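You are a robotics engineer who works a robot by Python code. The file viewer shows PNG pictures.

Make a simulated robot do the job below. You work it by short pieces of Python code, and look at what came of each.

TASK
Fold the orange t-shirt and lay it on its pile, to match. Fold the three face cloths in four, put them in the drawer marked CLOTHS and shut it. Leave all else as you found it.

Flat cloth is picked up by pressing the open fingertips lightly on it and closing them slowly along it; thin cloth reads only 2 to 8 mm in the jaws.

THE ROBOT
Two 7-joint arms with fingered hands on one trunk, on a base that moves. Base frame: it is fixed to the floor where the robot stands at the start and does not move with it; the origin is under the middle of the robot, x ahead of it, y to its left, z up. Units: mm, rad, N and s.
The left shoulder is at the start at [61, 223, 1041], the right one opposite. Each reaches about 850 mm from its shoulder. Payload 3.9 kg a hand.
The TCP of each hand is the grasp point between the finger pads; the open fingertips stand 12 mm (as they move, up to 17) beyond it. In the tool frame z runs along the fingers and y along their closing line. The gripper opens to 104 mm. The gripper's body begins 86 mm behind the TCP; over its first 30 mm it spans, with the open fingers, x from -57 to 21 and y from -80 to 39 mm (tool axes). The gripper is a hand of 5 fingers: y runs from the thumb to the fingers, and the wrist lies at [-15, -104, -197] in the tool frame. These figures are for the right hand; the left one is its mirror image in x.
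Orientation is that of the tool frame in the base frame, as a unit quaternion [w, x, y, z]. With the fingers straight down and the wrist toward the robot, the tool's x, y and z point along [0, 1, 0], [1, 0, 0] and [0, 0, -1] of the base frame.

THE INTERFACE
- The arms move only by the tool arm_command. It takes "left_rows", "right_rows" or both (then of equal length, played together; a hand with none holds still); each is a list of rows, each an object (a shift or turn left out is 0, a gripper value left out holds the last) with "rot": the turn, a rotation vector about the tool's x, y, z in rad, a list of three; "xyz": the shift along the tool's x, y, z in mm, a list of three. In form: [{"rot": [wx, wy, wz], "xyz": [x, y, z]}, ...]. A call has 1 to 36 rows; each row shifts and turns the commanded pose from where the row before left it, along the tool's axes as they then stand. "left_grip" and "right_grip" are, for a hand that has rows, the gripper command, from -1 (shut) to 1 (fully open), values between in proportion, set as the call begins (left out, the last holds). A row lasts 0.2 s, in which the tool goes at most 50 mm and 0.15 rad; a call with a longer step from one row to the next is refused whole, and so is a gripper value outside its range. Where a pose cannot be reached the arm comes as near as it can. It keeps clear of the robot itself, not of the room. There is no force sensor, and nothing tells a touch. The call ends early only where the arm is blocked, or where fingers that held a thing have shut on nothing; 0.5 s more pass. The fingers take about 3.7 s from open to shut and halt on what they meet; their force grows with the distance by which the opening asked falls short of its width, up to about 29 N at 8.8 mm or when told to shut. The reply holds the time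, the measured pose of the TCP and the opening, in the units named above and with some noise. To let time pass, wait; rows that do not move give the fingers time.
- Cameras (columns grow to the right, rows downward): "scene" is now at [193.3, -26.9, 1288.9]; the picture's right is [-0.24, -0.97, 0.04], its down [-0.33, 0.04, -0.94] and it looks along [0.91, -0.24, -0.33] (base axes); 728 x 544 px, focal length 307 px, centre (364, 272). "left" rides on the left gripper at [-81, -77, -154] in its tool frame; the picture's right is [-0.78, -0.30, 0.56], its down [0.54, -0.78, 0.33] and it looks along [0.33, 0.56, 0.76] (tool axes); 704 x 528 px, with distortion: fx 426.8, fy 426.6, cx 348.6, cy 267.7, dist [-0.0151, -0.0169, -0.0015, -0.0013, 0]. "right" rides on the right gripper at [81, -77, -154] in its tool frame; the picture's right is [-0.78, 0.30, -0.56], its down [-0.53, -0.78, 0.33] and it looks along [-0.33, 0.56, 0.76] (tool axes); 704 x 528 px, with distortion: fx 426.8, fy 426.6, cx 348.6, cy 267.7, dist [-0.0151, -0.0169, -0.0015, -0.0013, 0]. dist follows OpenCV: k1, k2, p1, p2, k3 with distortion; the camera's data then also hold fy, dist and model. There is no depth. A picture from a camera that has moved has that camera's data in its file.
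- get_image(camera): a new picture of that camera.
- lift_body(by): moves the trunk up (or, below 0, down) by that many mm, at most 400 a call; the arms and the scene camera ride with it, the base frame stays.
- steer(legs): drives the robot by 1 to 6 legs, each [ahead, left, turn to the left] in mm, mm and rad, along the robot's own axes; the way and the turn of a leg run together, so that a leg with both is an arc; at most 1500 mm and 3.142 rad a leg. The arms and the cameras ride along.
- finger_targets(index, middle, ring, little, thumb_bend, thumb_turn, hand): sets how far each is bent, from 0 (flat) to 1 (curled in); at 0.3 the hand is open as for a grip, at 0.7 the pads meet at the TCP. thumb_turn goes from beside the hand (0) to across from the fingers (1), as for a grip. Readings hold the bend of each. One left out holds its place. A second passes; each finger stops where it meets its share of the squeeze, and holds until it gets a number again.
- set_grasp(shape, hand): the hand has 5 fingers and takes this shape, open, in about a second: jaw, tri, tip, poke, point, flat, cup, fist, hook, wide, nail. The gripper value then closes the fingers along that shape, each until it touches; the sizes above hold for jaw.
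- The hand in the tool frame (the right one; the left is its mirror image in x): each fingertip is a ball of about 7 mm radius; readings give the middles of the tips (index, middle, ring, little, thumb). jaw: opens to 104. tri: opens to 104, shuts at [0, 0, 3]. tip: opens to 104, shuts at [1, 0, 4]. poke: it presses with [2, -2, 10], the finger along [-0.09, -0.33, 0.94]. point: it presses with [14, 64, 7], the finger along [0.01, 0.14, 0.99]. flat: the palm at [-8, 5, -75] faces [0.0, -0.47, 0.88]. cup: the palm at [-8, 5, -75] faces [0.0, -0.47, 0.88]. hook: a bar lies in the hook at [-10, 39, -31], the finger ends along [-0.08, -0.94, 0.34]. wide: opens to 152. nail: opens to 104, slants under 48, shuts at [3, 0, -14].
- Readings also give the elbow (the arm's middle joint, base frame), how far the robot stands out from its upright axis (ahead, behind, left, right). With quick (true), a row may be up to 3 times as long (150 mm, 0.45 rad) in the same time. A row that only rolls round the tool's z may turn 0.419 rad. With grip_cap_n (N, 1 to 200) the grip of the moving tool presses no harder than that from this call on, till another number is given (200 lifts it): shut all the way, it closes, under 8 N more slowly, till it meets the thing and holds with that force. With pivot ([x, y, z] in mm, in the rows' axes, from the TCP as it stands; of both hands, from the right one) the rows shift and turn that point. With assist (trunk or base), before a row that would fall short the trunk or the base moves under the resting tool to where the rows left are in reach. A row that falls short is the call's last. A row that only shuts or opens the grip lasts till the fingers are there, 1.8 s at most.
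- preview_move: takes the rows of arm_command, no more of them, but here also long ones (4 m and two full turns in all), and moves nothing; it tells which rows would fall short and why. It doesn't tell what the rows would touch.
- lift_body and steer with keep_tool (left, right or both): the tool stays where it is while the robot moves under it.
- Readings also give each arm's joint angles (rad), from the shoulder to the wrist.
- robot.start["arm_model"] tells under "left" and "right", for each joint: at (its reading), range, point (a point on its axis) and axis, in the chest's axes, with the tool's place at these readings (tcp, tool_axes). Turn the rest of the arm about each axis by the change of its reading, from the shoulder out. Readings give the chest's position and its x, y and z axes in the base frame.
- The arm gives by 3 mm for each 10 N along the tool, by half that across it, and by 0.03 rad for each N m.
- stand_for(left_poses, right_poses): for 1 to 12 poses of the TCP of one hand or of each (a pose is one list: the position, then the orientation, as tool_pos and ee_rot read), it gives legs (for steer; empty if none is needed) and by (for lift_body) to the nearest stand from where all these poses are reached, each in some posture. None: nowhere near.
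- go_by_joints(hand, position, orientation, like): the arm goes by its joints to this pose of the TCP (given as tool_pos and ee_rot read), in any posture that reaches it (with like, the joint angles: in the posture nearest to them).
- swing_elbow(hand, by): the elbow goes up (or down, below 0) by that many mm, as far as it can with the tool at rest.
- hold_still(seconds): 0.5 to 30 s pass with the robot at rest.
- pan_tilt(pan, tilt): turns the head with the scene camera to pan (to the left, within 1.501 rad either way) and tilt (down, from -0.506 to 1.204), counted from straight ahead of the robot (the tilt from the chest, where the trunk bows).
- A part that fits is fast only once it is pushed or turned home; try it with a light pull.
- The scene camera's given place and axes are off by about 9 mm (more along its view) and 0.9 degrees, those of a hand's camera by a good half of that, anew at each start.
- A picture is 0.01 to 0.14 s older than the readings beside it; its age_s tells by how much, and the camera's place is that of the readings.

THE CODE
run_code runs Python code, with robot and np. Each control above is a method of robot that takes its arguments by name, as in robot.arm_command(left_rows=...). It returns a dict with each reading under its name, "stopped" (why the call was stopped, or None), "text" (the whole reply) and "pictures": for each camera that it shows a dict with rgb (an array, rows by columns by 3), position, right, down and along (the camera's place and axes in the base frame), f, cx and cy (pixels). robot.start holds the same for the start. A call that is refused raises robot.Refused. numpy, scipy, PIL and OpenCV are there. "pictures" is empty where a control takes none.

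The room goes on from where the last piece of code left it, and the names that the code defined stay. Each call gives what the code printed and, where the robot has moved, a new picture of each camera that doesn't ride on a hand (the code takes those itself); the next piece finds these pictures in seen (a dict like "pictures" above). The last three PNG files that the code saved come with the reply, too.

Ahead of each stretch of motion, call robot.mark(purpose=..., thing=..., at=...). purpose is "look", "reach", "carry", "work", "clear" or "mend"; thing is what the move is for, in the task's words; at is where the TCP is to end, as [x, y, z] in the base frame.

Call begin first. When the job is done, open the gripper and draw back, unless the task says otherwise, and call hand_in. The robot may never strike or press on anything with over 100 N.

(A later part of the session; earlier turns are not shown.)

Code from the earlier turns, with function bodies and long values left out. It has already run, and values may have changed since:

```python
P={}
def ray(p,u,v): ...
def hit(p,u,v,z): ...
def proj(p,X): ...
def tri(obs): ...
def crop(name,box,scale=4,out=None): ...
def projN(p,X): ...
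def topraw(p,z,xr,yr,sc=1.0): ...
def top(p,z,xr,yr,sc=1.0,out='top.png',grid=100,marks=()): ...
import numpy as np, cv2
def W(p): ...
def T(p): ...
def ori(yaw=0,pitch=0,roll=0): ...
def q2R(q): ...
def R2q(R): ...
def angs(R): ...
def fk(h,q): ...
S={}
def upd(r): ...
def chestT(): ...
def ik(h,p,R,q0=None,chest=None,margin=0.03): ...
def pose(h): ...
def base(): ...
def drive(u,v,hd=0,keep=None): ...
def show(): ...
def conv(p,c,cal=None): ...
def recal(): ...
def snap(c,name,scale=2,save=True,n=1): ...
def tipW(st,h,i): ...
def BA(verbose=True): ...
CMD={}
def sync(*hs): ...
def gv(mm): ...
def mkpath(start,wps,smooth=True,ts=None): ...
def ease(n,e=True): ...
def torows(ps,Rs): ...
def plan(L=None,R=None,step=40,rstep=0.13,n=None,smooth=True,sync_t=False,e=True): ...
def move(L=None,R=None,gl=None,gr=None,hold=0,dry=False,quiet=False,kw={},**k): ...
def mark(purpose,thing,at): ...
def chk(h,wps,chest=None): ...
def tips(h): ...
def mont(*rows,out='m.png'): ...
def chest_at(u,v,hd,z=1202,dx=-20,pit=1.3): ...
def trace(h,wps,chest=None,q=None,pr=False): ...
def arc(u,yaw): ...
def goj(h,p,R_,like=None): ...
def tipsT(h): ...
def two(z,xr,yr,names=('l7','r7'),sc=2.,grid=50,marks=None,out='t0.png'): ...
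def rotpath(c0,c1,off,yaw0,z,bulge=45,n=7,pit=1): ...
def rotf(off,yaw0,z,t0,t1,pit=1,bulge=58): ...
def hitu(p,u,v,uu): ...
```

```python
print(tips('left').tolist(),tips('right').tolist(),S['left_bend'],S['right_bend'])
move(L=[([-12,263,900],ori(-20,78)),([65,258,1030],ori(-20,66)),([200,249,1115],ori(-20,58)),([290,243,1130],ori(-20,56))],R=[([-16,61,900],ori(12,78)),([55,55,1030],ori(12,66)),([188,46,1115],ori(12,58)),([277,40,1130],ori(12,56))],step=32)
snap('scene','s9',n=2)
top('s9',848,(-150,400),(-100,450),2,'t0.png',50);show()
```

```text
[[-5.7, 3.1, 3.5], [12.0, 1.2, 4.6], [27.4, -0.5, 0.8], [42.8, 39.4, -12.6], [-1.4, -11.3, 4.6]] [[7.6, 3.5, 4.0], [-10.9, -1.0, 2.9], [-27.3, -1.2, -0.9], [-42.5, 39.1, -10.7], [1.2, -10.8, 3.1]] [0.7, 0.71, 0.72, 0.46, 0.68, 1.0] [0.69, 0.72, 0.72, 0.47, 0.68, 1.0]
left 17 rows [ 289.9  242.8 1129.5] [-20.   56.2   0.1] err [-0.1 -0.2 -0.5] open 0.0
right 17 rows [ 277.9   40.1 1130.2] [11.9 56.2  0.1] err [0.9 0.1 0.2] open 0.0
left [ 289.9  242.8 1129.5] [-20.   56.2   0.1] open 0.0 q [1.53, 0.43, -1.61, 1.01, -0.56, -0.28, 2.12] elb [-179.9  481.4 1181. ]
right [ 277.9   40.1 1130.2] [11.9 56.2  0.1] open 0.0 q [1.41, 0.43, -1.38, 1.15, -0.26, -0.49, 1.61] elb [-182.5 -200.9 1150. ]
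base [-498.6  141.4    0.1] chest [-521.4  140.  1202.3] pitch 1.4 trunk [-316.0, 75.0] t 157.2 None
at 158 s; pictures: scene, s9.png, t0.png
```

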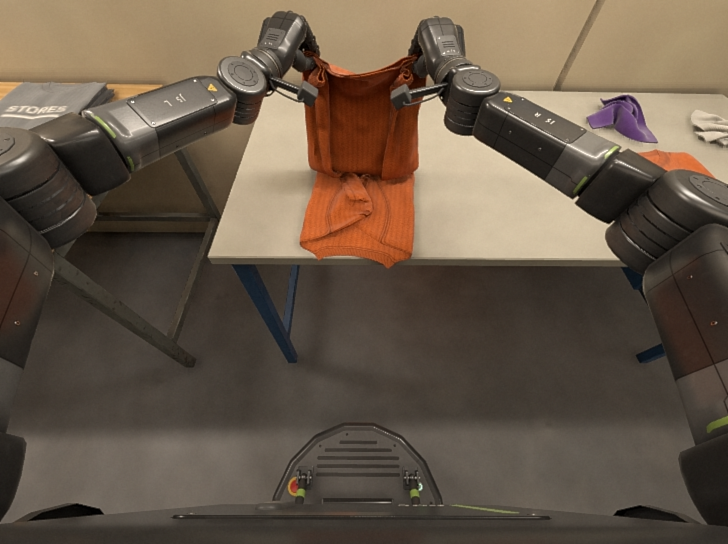

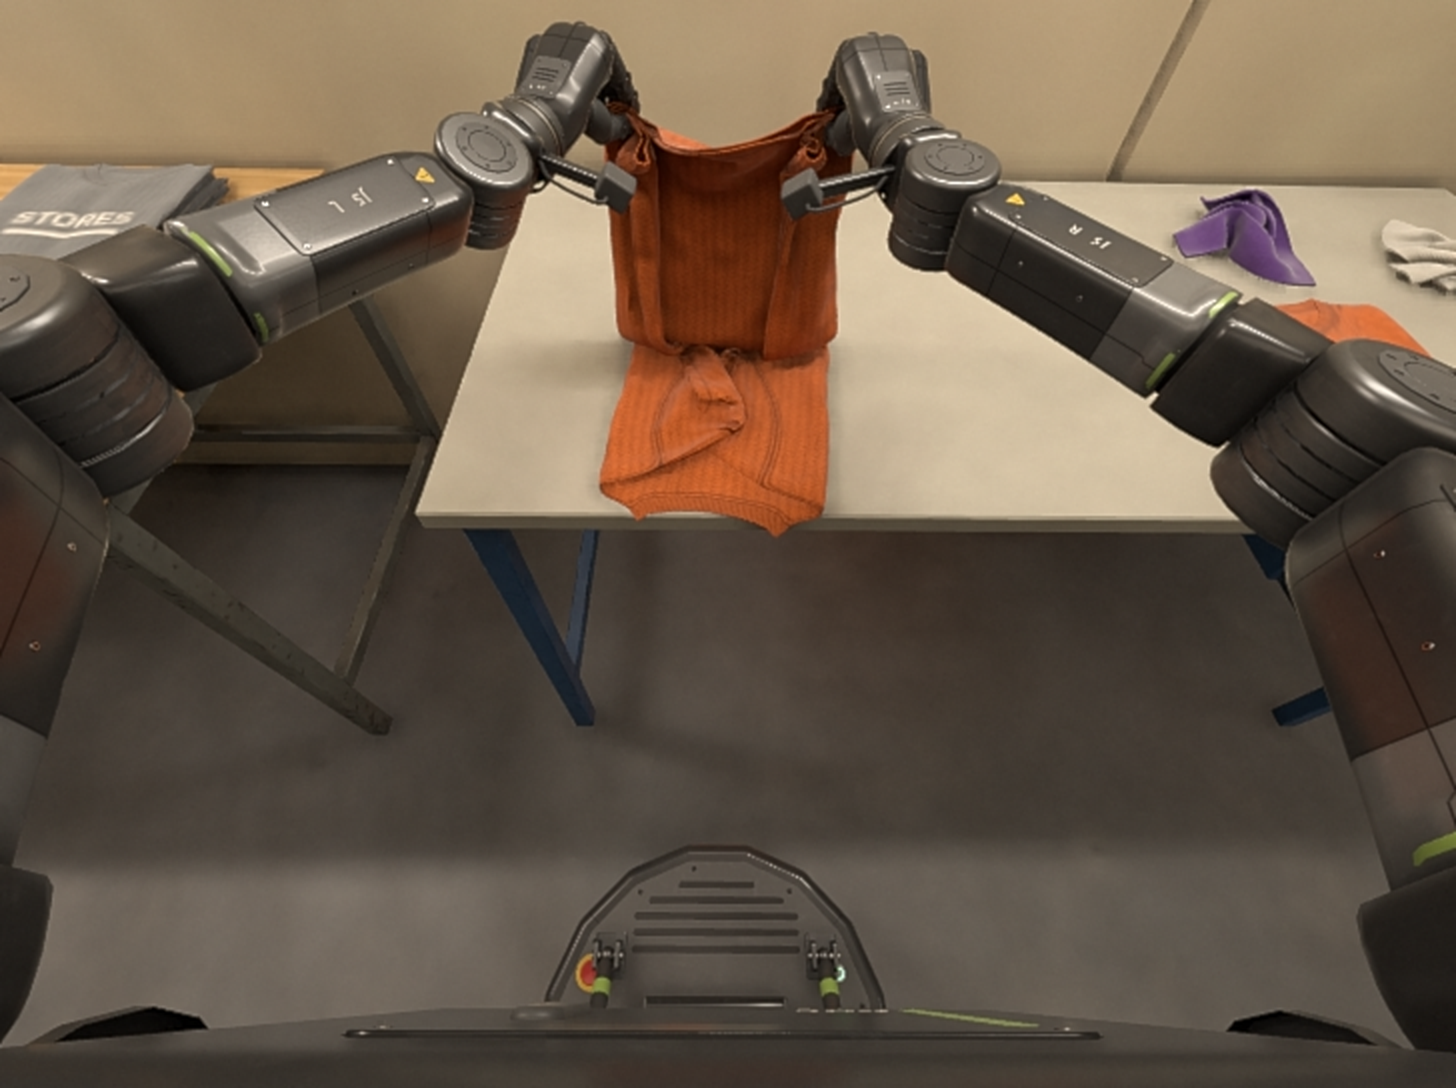

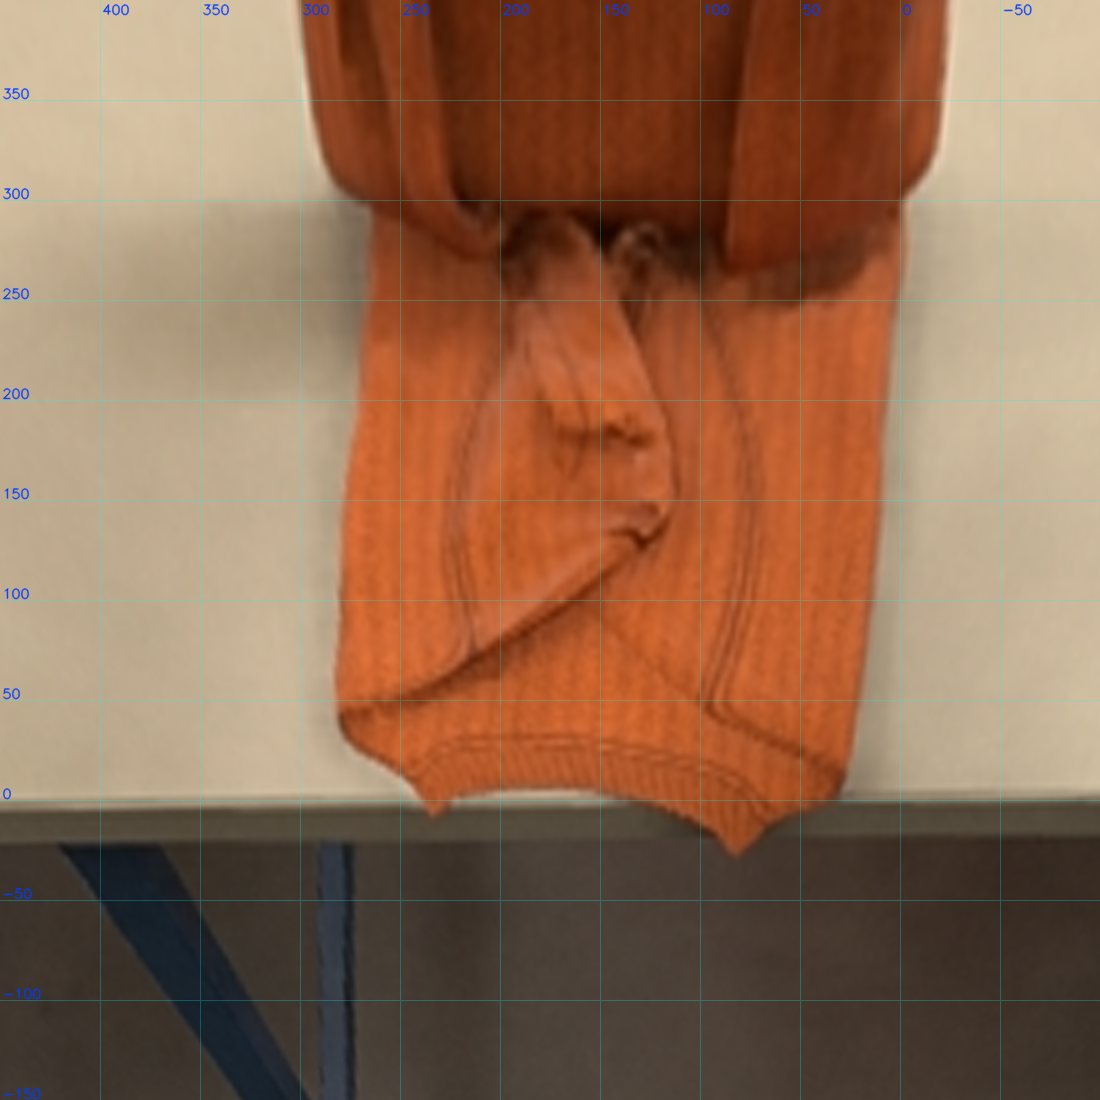

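```python
move(L=[([312,240,1165],ori(-20,60))],R=[([297,37,1165],ori(12,60))],step=20)
r=drive(-410,134); sync()
p=CMD['left'][0];q=CMD['right'][0];print(p,q)
move(L=[([p[0]+10,232,1125],)],R=[([q[0]+10,29,1125],)],step=18)
snap('scene','s9',n=2,save=False);crop('s9',(235,15,475,345),4,'c2.png')
snap('left','l8',save=False);snap('right','r8',save=False);mont(('l8','r8'))
```

```text
left 3 rows [ 313.   239.9 1164.3] [-20.   59.9  -0. ] err [ 1.  -0.1 -0.7] open 0.0
right 3 rows [ 297.7   36.6 1164.9] [12.  59.8  0.1] err [ 0.7 -0.4 -0.1] open 0.0
base [-407.3  131.3    0.1] None
[ 402.4  230.8 1163.7] [ 387.3   28.  1164.7]
left 3 rows [ 412.6  232.2 1124.5] [-20.2  59.9   0.1] err [ 0.2  0.2 -0.5] open 0.0
right 3 rows [ 396.8   28.7 1124.4] [11.8 59.8  0.1] err [-0.5 -0.3 -0.6] open 0.0
at 168 s; pictures: scene, c2.png, m.png
```

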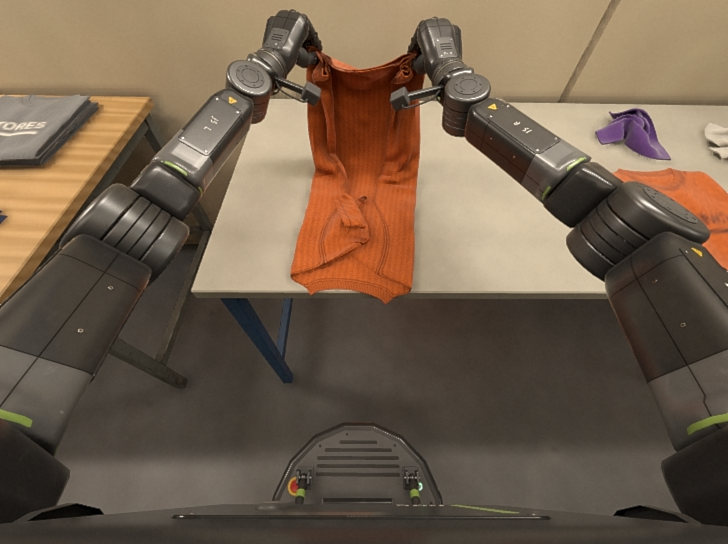

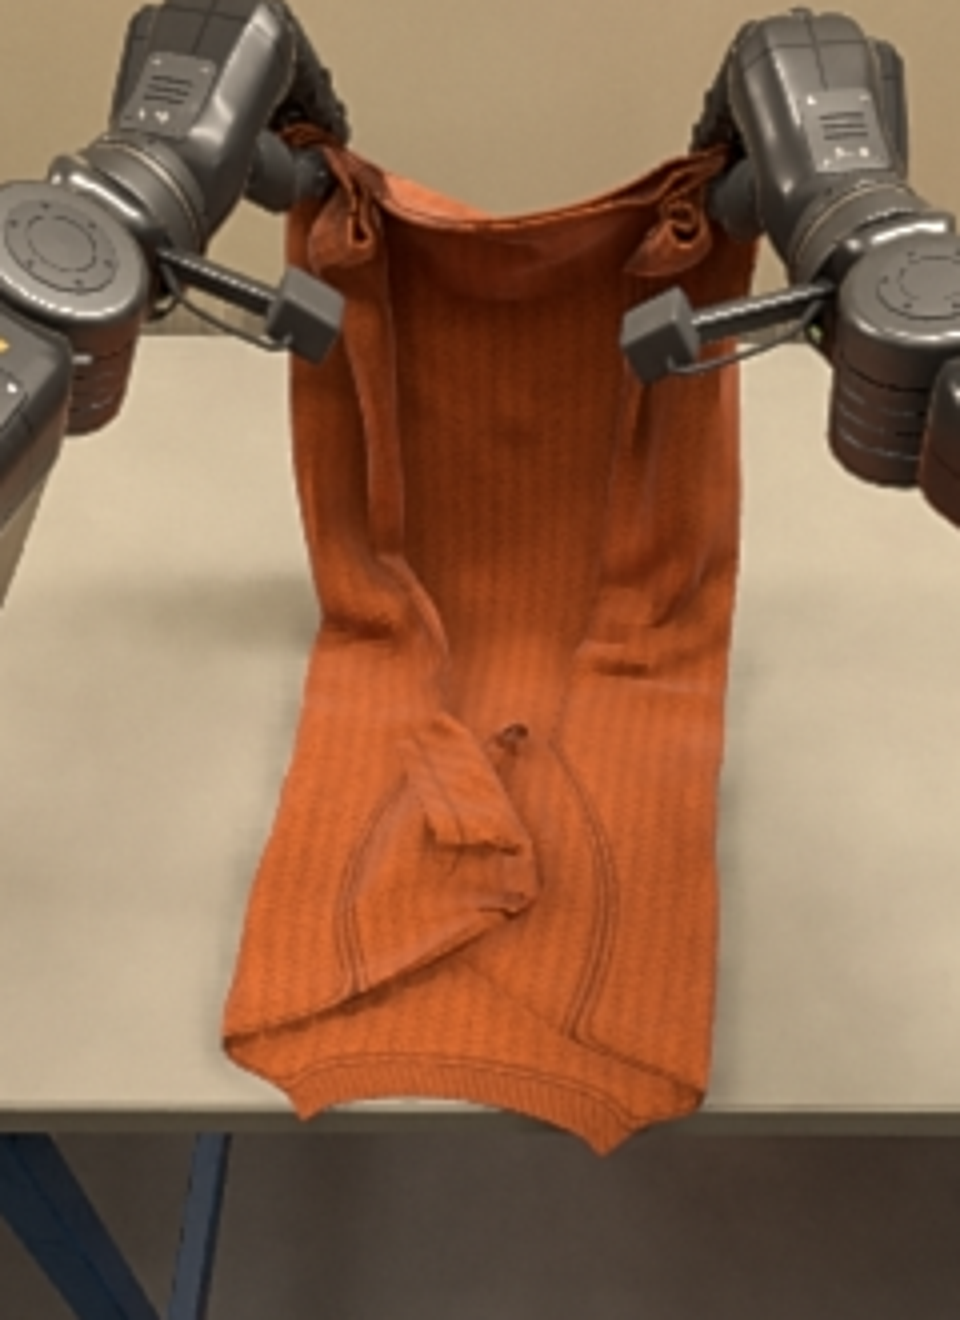

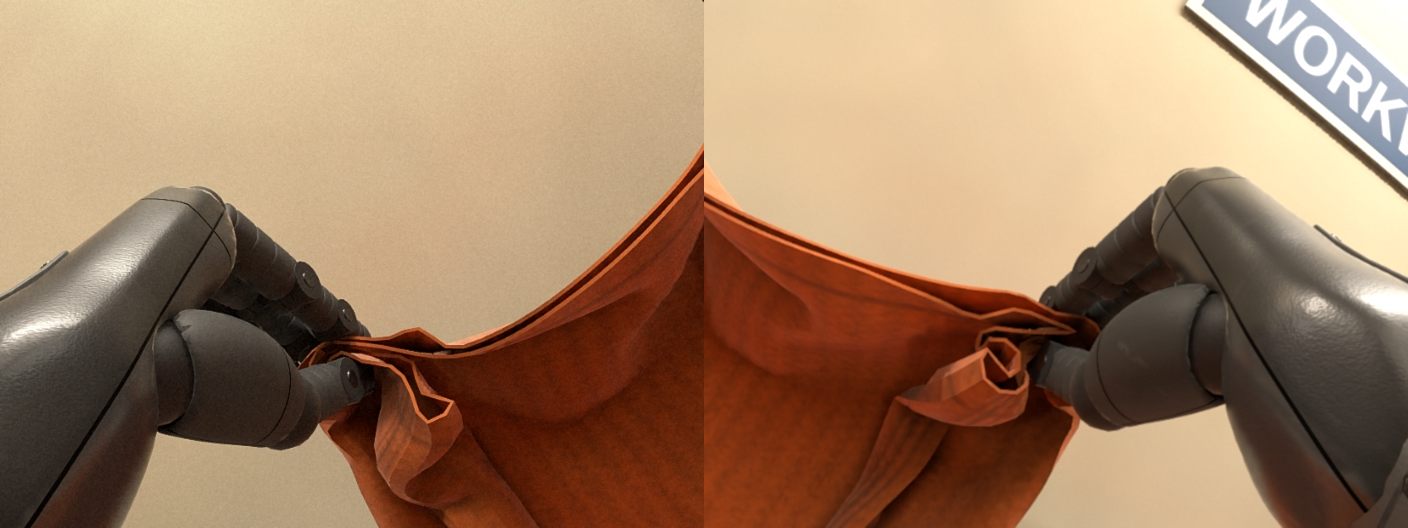

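```python
def arcf(p0,c,r_,v0,v1,yaw,pit0,pit1,zend):
    pts=[]
    for a in(88,70,50,32,16): 
        t=(88-a)/88.; pts.append(([c-r_*np.cos(np.radians(a))+(0 if a>80 else 2),v0+(v1-v0)*t,848+(r_-3)*np.sin(np.radians(a))],ori(yaw,pit0+(pit1-pit0)*t)))
    pts.append(([c-r_,v1,zend],ori(yaw,pit1))); return pts
move(L=arcf(None,345,304,236,256,-20,60,58,880),R=arcf(None,325,304,33,53,12,60,58,880),step=32,sync_t=[.13,.31,.51,.69,.86,1])
snap('scene','s9',n=2,save=False);top('s9',850,(-150,400),(-100,450),2,'t0.png',50)
snap('left','l8',save=False);snap('right','r8',save=False);mont(('l8','r8'))
```

```text
left 23 rows [ 39.7 255.7 880.1] [-20.4  58.1   0.2] err [-1.3 -0.3  0.1] open 0.0
right 23 rows [ 20.3  53.2 880.5] [11.8 58.1  0.1] err [-0.7  0.2  0.5] open 0.0
at 178 s; pictures: scene, t0.png, m.png
```

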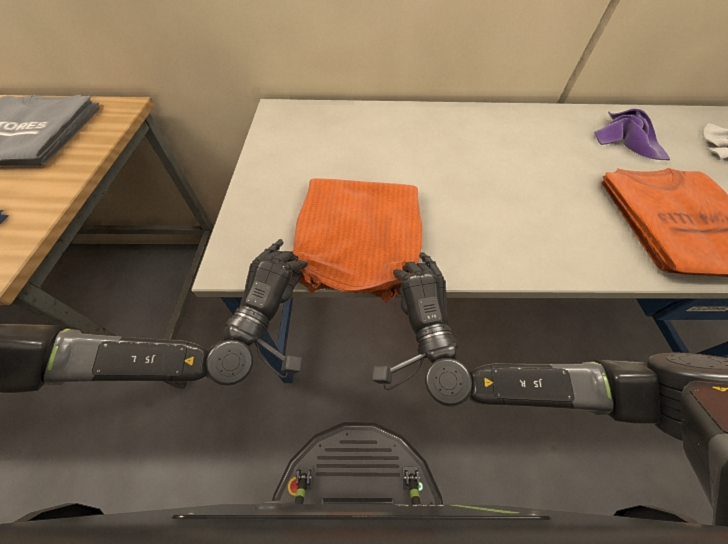

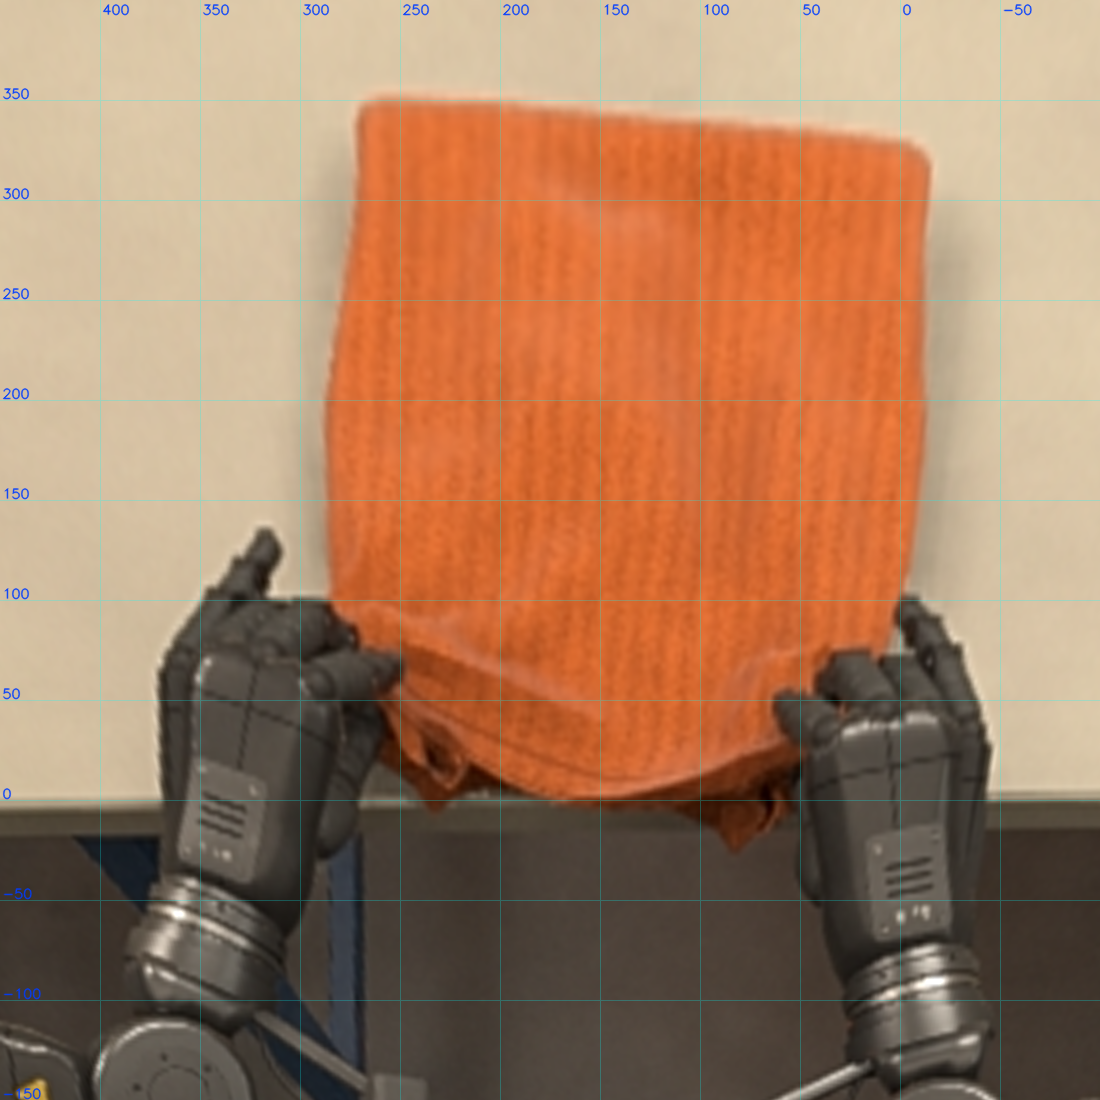

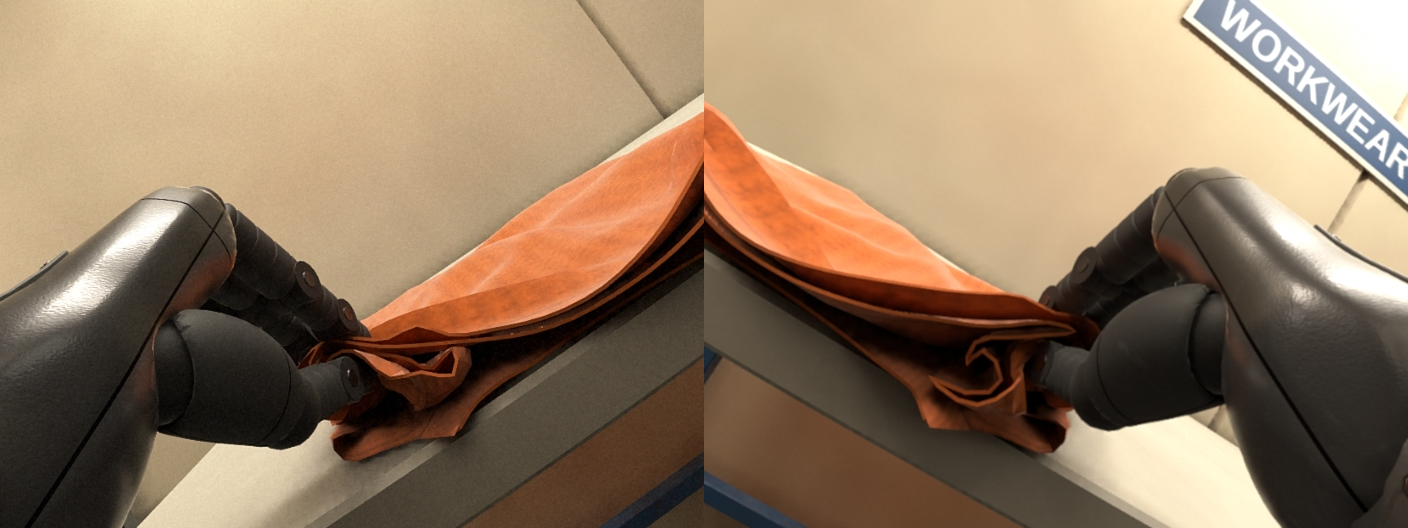

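```python
move(L=[([38,256,880],)],R=[([19,53,880],)],gl=24,gr=24,n=4)
move(L=[([-25,266,880],ori(-20,55))],R=[([-35,48,880],ori(12,55))],step=18)
mark('work','folded orange t-shirt: draw it over the edge',[-25,262,817])
move(L=[([-28,266,852],),([-22,266,838],),([40,263,836],)],R=[([-36,48,852],),([-30,48,838],),([12,50,836],)],gl=90,gr=90,step=16,sync_t=[.45,.65,1],n=13)
snap('left','l7',save=False);snap('right','r7',save=False)
move(L=[([41,263,815],)],R=[([13,50,815],)],step=8)
snap('left','l8',save=False);snap('right','r8',save=False);mont(('l7','r7'),('l8','r8'))
print(tipsT('left')[[0,1,4]],tipsT('right')[[0,1,4]])
snap('scene','s9',n=2,save=False);top('s9',850,(-150,400),(-100,450),2,'t0.png',50);
```

```text
left 4 rows [ 37.1 255.7 880.1] [-20.4  58.1   0.2] err [-0.9 -0.3  0.1] open 26.1
right 4 rows [ 18.3  52.7 880.8] [12.  58.1 -0.2] err [-0.7 -0.3  0.8] open 24.3
left 5 rows [-25.7 266.4 879.8] [-19.6  55.   -0.4] err [-0.7  0.4 -0.2] open 26.1
right 5 rows [-35.8  48.  881.2] [11.7 55.2  0.2] err [-0.8  0.   1.2] open 24.1
left 16 rows [ 39.3 263.5 835.7] [-19.6  54.9  -0.5] err [-0.7  0.5 -0.3] open 89.8
right 16 rows [ 12.   49.4 836.7] [11.7 55.2  0.2] err [-0.  -0.6  0.7] open 91.3
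left 3 rows [ 40.4 263.  816.8] [-19.6  55.3  -0.3] err [-0.6  0.   1.8] open 90.8
right 3 rows [ 12.2  50.1 816.8] [11.7 55.4  0.1] err [-0.8  0.1  1.8] open 92.0
[[ 69.8 245.8 860.3]
 [ 76.4 261.6 859.5]
 [ 13.7 272.2 771.7]] [[ 44.1  63.  858.2]
 [ 47.8  46.1 859.4]
 [-15.1  45.  771.6]]
at 187 s; pictures: scene, m.png, t0.png
```

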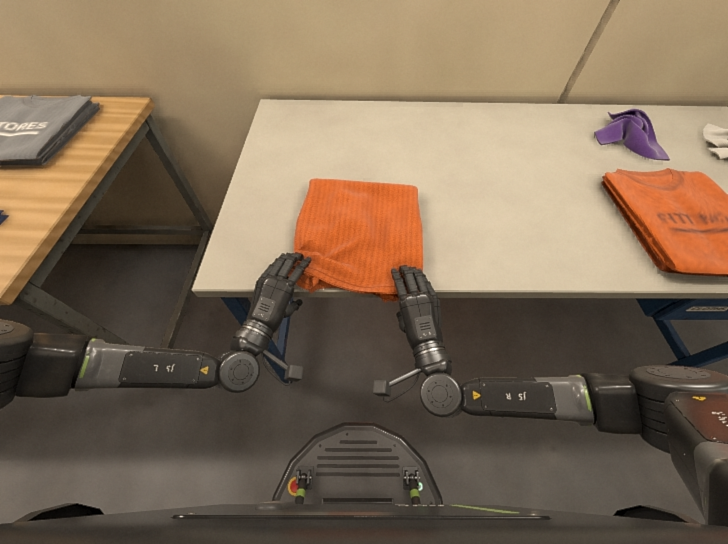

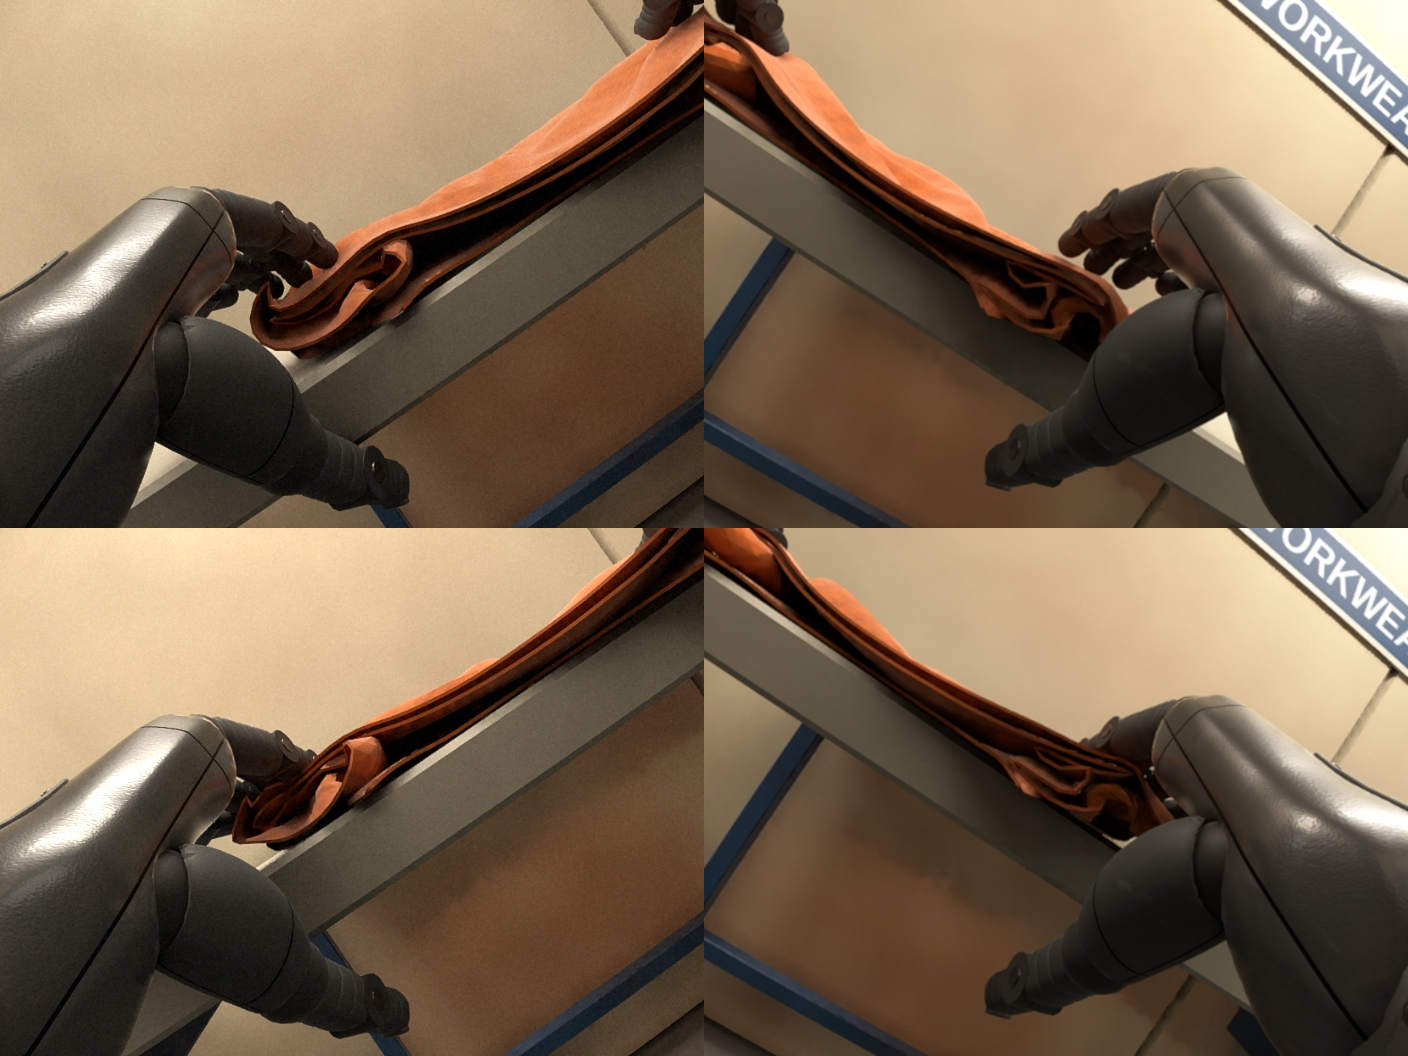

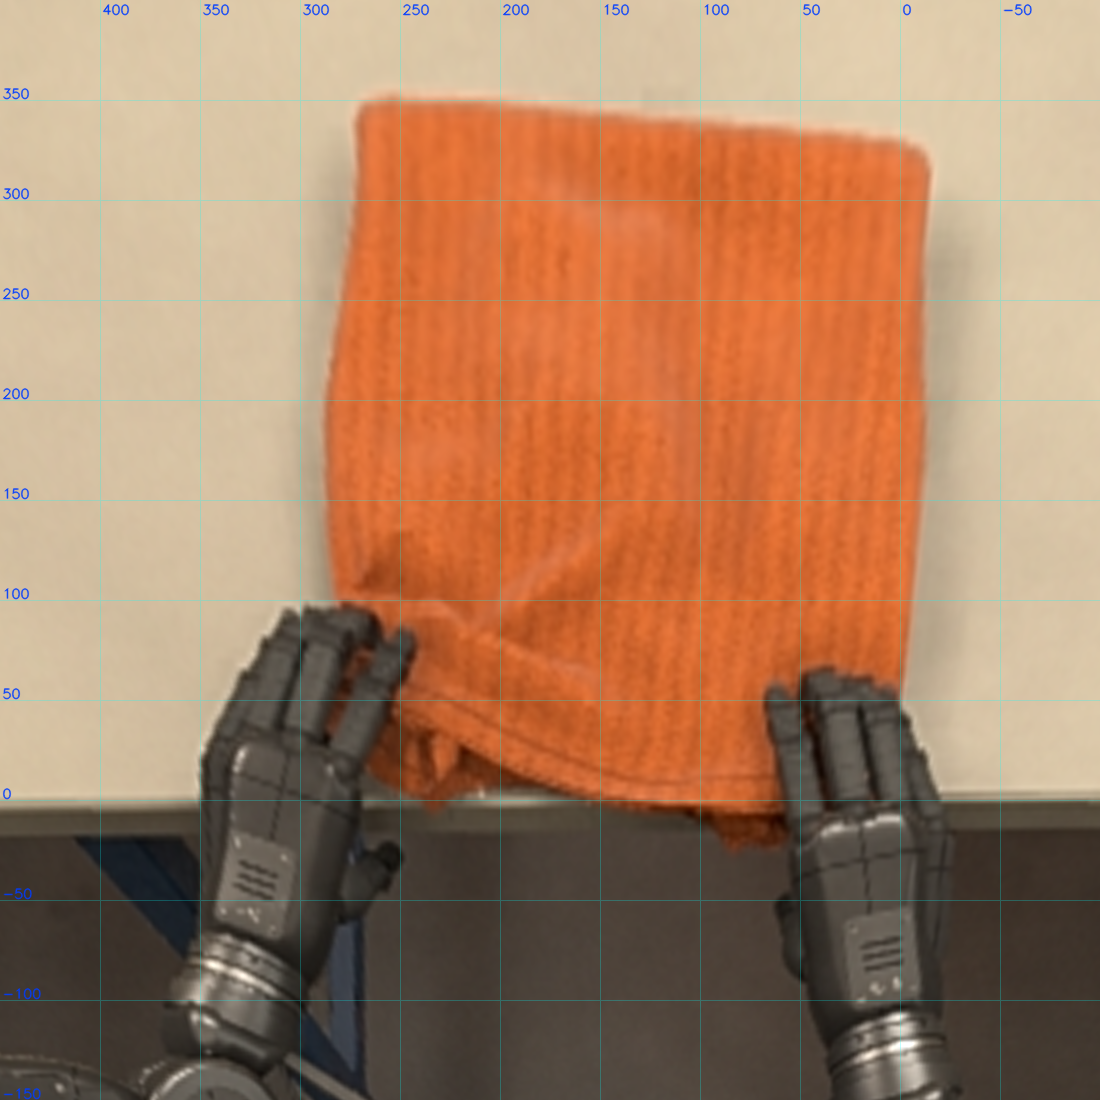

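```python
move(L=[([-26,263,815],)],R=[([-25,52,815],)],step=12)
snap('left','l8',save=False);snap('right','r8',save=False);mont(('l8','r8'))
print(tipsT('left')[[0,1,4]],tipsT('right')[[0,1,4]])
snap('scene','s9',n=2,save=False);top('s9',850,(-150,400),(-100,450),2,'t0.png',50);
```

```text
left 7 rows [-26.3 263.5 817.2] [-19.7  55.3  -0.3] err [-0.3  0.5  2.2] open 89.8
right 7 rows [-25.9  51.6 816.7] [11.9 55.5 -0.1] err [-0.9 -0.4  1.7] open 91.0
[[  2.9 246.5 857.9]
 [  8.1 263.2 857. ]
 [-53.  272.7 772.1]] [[  4.4  64.4 857.1]
 [  8.3  48.4 856.9]
 [-53.1  46.4 771.4]]
at 190 s; pictures: scene, m.png, t0.png
```

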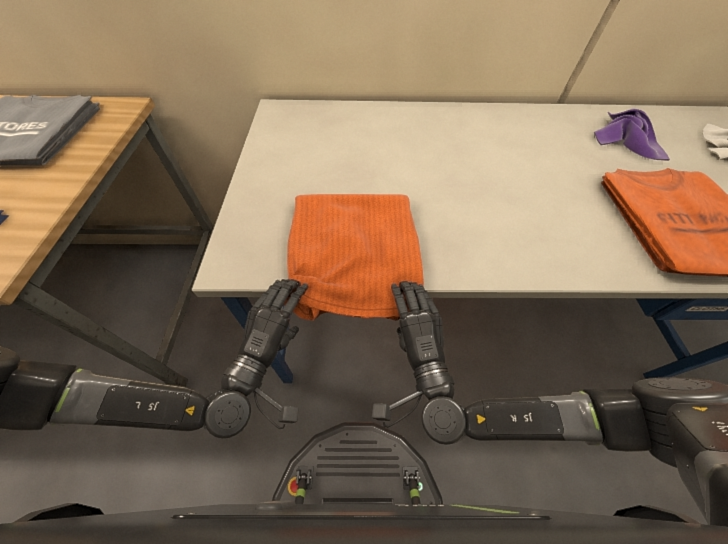

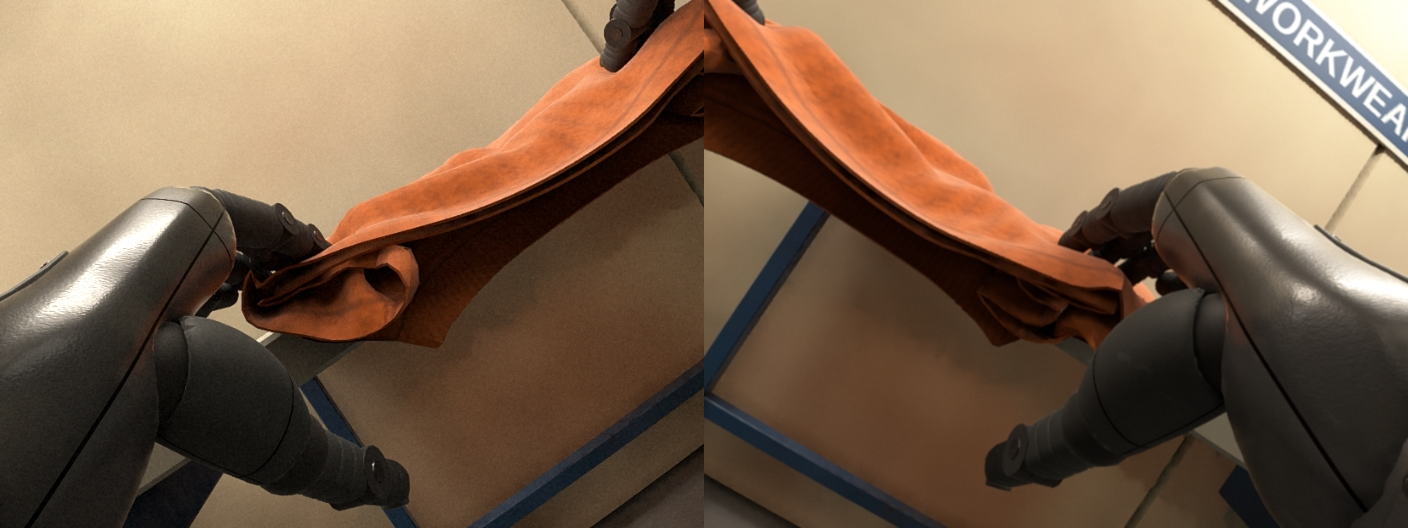

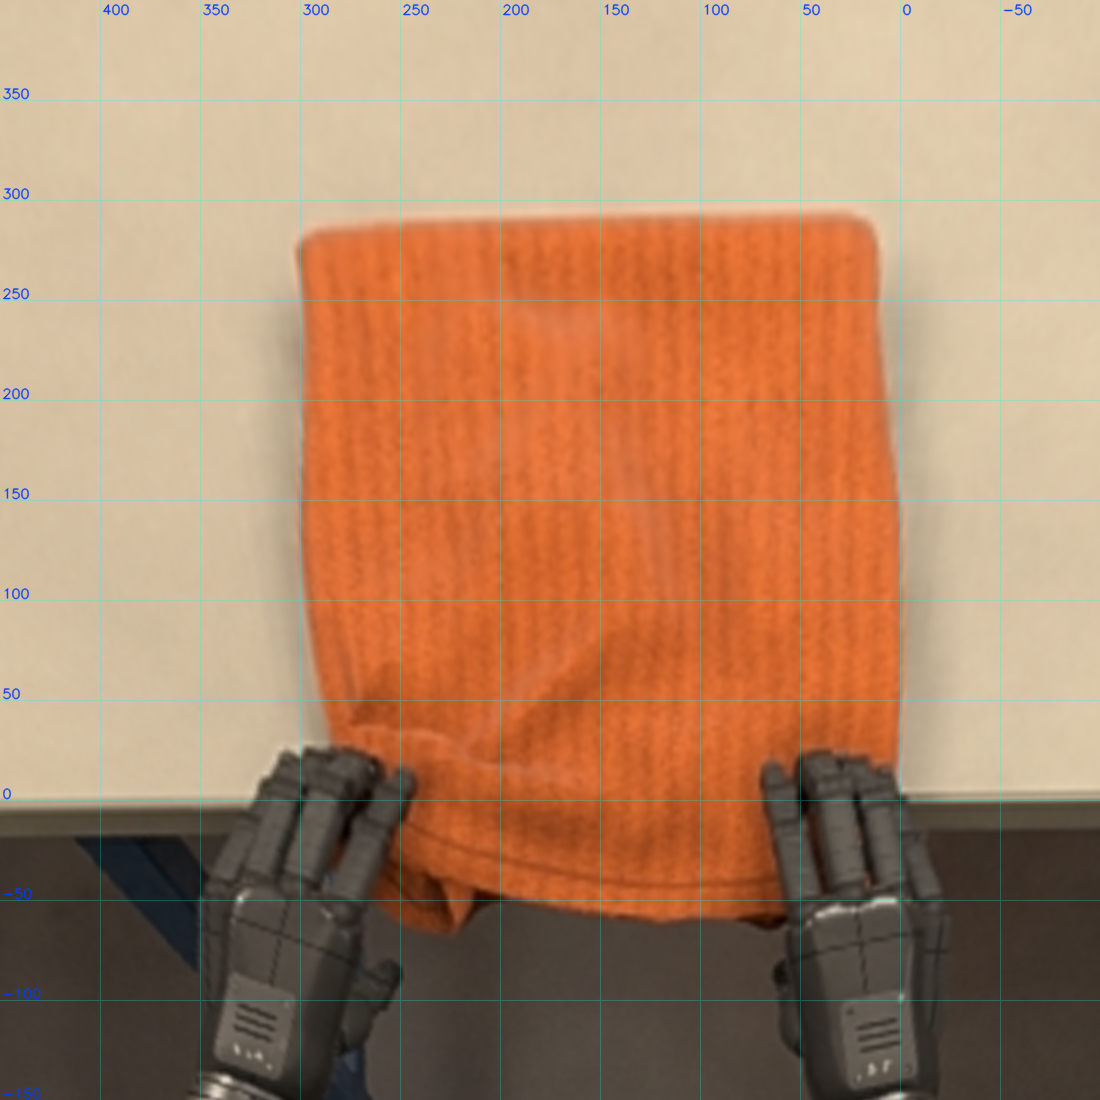

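```python
print(tri([(P['r8'],294,346),(P['l8'],690,143)]))
for uu in(-10,-25,-40):
    print(uu,hitu(P['l8'],440,347,uu),hitu(P['l8'],350,340,uu),hitu(P['l8'],290,335,uu),'|',hitu(P['r8'],294,346,uu),hitu(P['r8'],350,340,uu))
crop('l8',(220,200,520,400),4,'c1.png');crop('r8',(220,200,520,400),4,'c2.png');show()
```

```text
(array([ -8.9,  68.1, 799.5]), [2.843284595076657, 2.8432845950765935])
-10 [-10.  226.1 790.7] [-10.  259.3 817.4] [-10.  281.4 835.2] | [-10.   68.1 796.9] [-10.   47.6 813.6]
-25 [-25.  227.3 794.6] [-25.  258.1 819.2] [-25.  278.5 835.8] | [-25.   70.  799.9] [-25.   51.1 815.4]
-40 [-40.  228.5 798.4] [-40.  256.8 821.1] [-40.  275.7 836.3] | [-40.   71.9 803. ] [-40.   54.5 817.2]
left [-26.3 263.5 817.2] [-19.7  55.3  -0.3] open 89.8 q [0.79, 0.86, -2.0, 1.92, -1.3, -1.3, 2.22] elb [-241.5  590.8 1031. ]
right [-25.9  51.6 816.7] [11.9 55.5 -0.1] open 91.0 q [0.58, 0.68, -1.75, 1.9, -1.23, -1.36, 1.97] elb [-259.2 -282.7  972. ]
base [-407.5  131.3    0.1] chest [-436.3  132.8 1201.1] pitch 1.2 trunk [-316.0, 75.0] t 188.5 None
at 190 s; pictures: c1.png, c2.png
```

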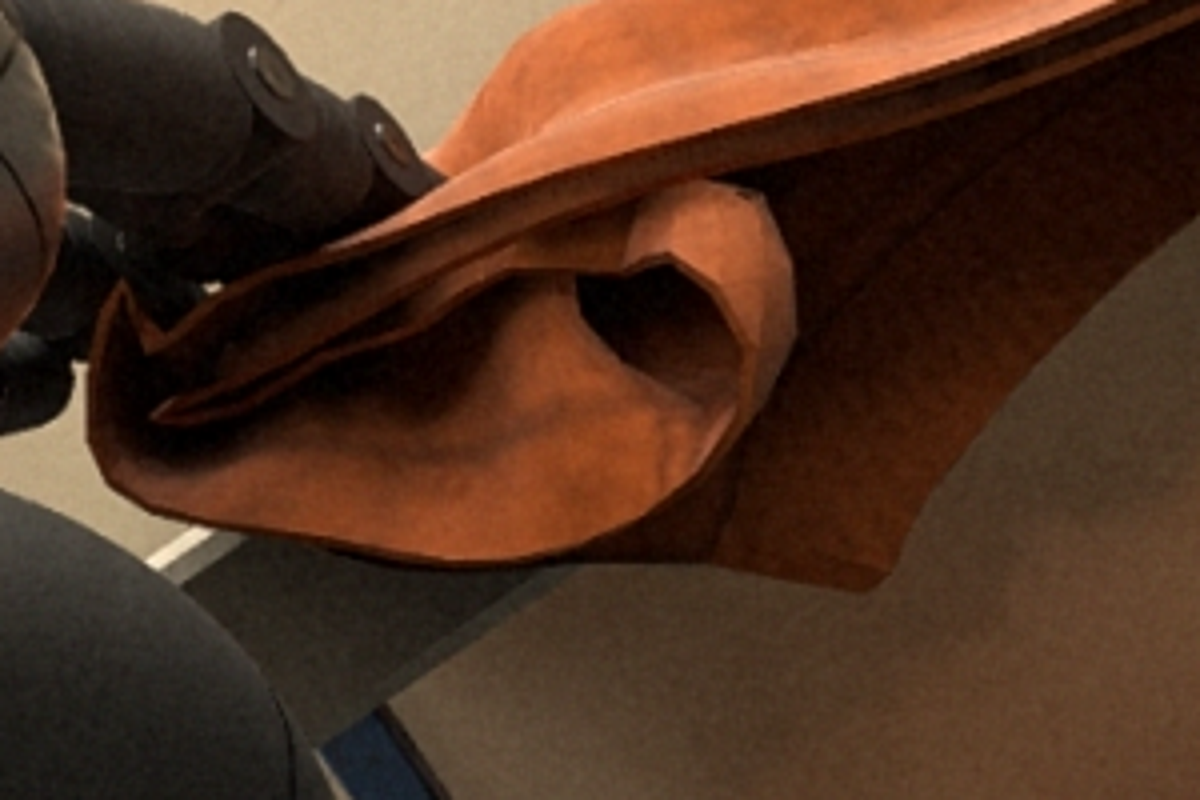

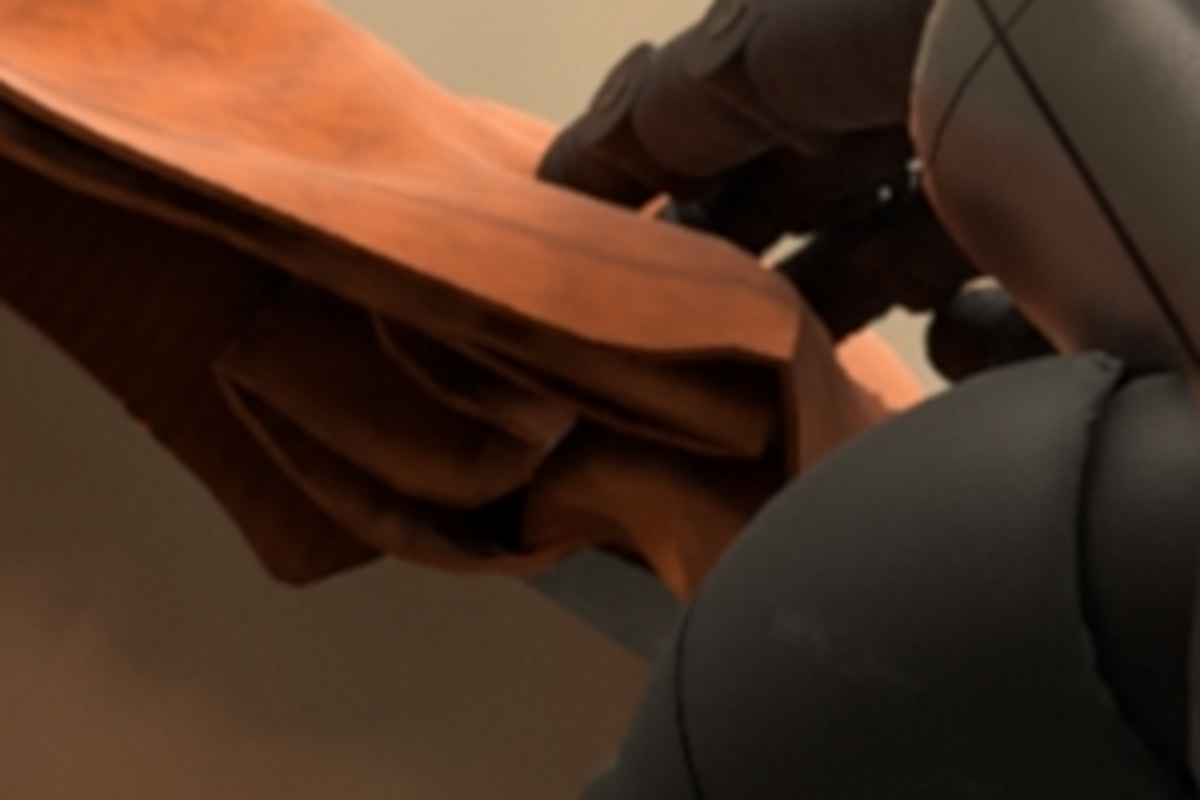

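```python
def tcp_for_thumb(th,R_,op): return np.array(th,float)-R_@np.array([0,-(op/2+7),3])
RL=ori(-20,88);RR=ori(14,88)
mark('reach','folded orange t-shirt, collar end',[-15,245,848])
move(L=[([-26,258,826],ori(-20,62)),(tcp_for_thumb([9,230,776],RL,80),RL)],R=[([-25,55,826],ori(12,62)),(tcp_for_thumb([11,69,776],RR,80),RR)],gl=80,gr=80,step=16,sync_t=[.25,1])
move(L=[(tcp_for_thumb([6,230,800],RL,54),RL)],R=[(tcp_for_thumb([8,69,800],RR,54),RR)],gl=54,gr=54,n=5,e=False)
snap('left','l7',save=False);snap('right','r7',save=False);print(tipsT('left')[[0,1,4]],tipsT('right')[[0,1,4]])
move(L=[(tcp_for_thumb([-11,234,803],RL,54),RL),(tcp_for_thumb([-13,241,818],RL,36),RL)],R=[(tcp_for_thumb([-9,66,803],RR,54),RR),(tcp_for_thumb([-11,62,818],RR,36),RR)],gl=36,gr=36,n=5,e=False,smooth=False)
snap('left','l8',save=False);snap('right','r8',save=False);mont(('l7','r7'),('l8','r8'));print(tipsT('left')[[0,1,4]],tipsT('right')[[0,1,4]])
```

```text
left 6 rows [  6.7 230.  823.5] [-23.   88.    2.9] err [-1.  -0.5  0.4] open 78.8
right 6 rows [  9.1  68.2 824. ] [13.9 88.   0.2] err [-0.6 -0.5  0.9] open 81.5
left 5 rows [  4.  230.7 832.9] [-19.1  87.9  -1. ] err [-0.3  0.1 -1.2] open 39.8
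right 5 rows [  7.6  68.1 833. ] [14.9 87.8 -0.9] err [ 1.3 -0.4 -1.1] open 41.7
[[  5.2 223.5 856.8]
 [ 11.5 238.9 860. ]
 [  7.1 230.3 805.4]] [[ 10.   74.6 855.4]
 [ 13.8  58.1 858.7]
 [  9.2  68.6 805.5]]
left 5 rows [-16.1 242.3 843.7] [-18.6  88.1  -1.6] err [-1.1  0.6  0.6] open 24.3
right 5 rows [-13.5  59.9 844. ] [13.9 88.   0.2] err [-0.4 -1.6  0.9] open 25.9
[[-14.  235.2 862.5]
 [ -7.7 251.2 862.5]
 [-14.4 241.9 826.1]] [[-10.9  67.4 859.3]
 [ -6.4  49.8 864.2]
 [-13.5  60.6 831.1]]
at 196 s; pictures: scene, m.png
```

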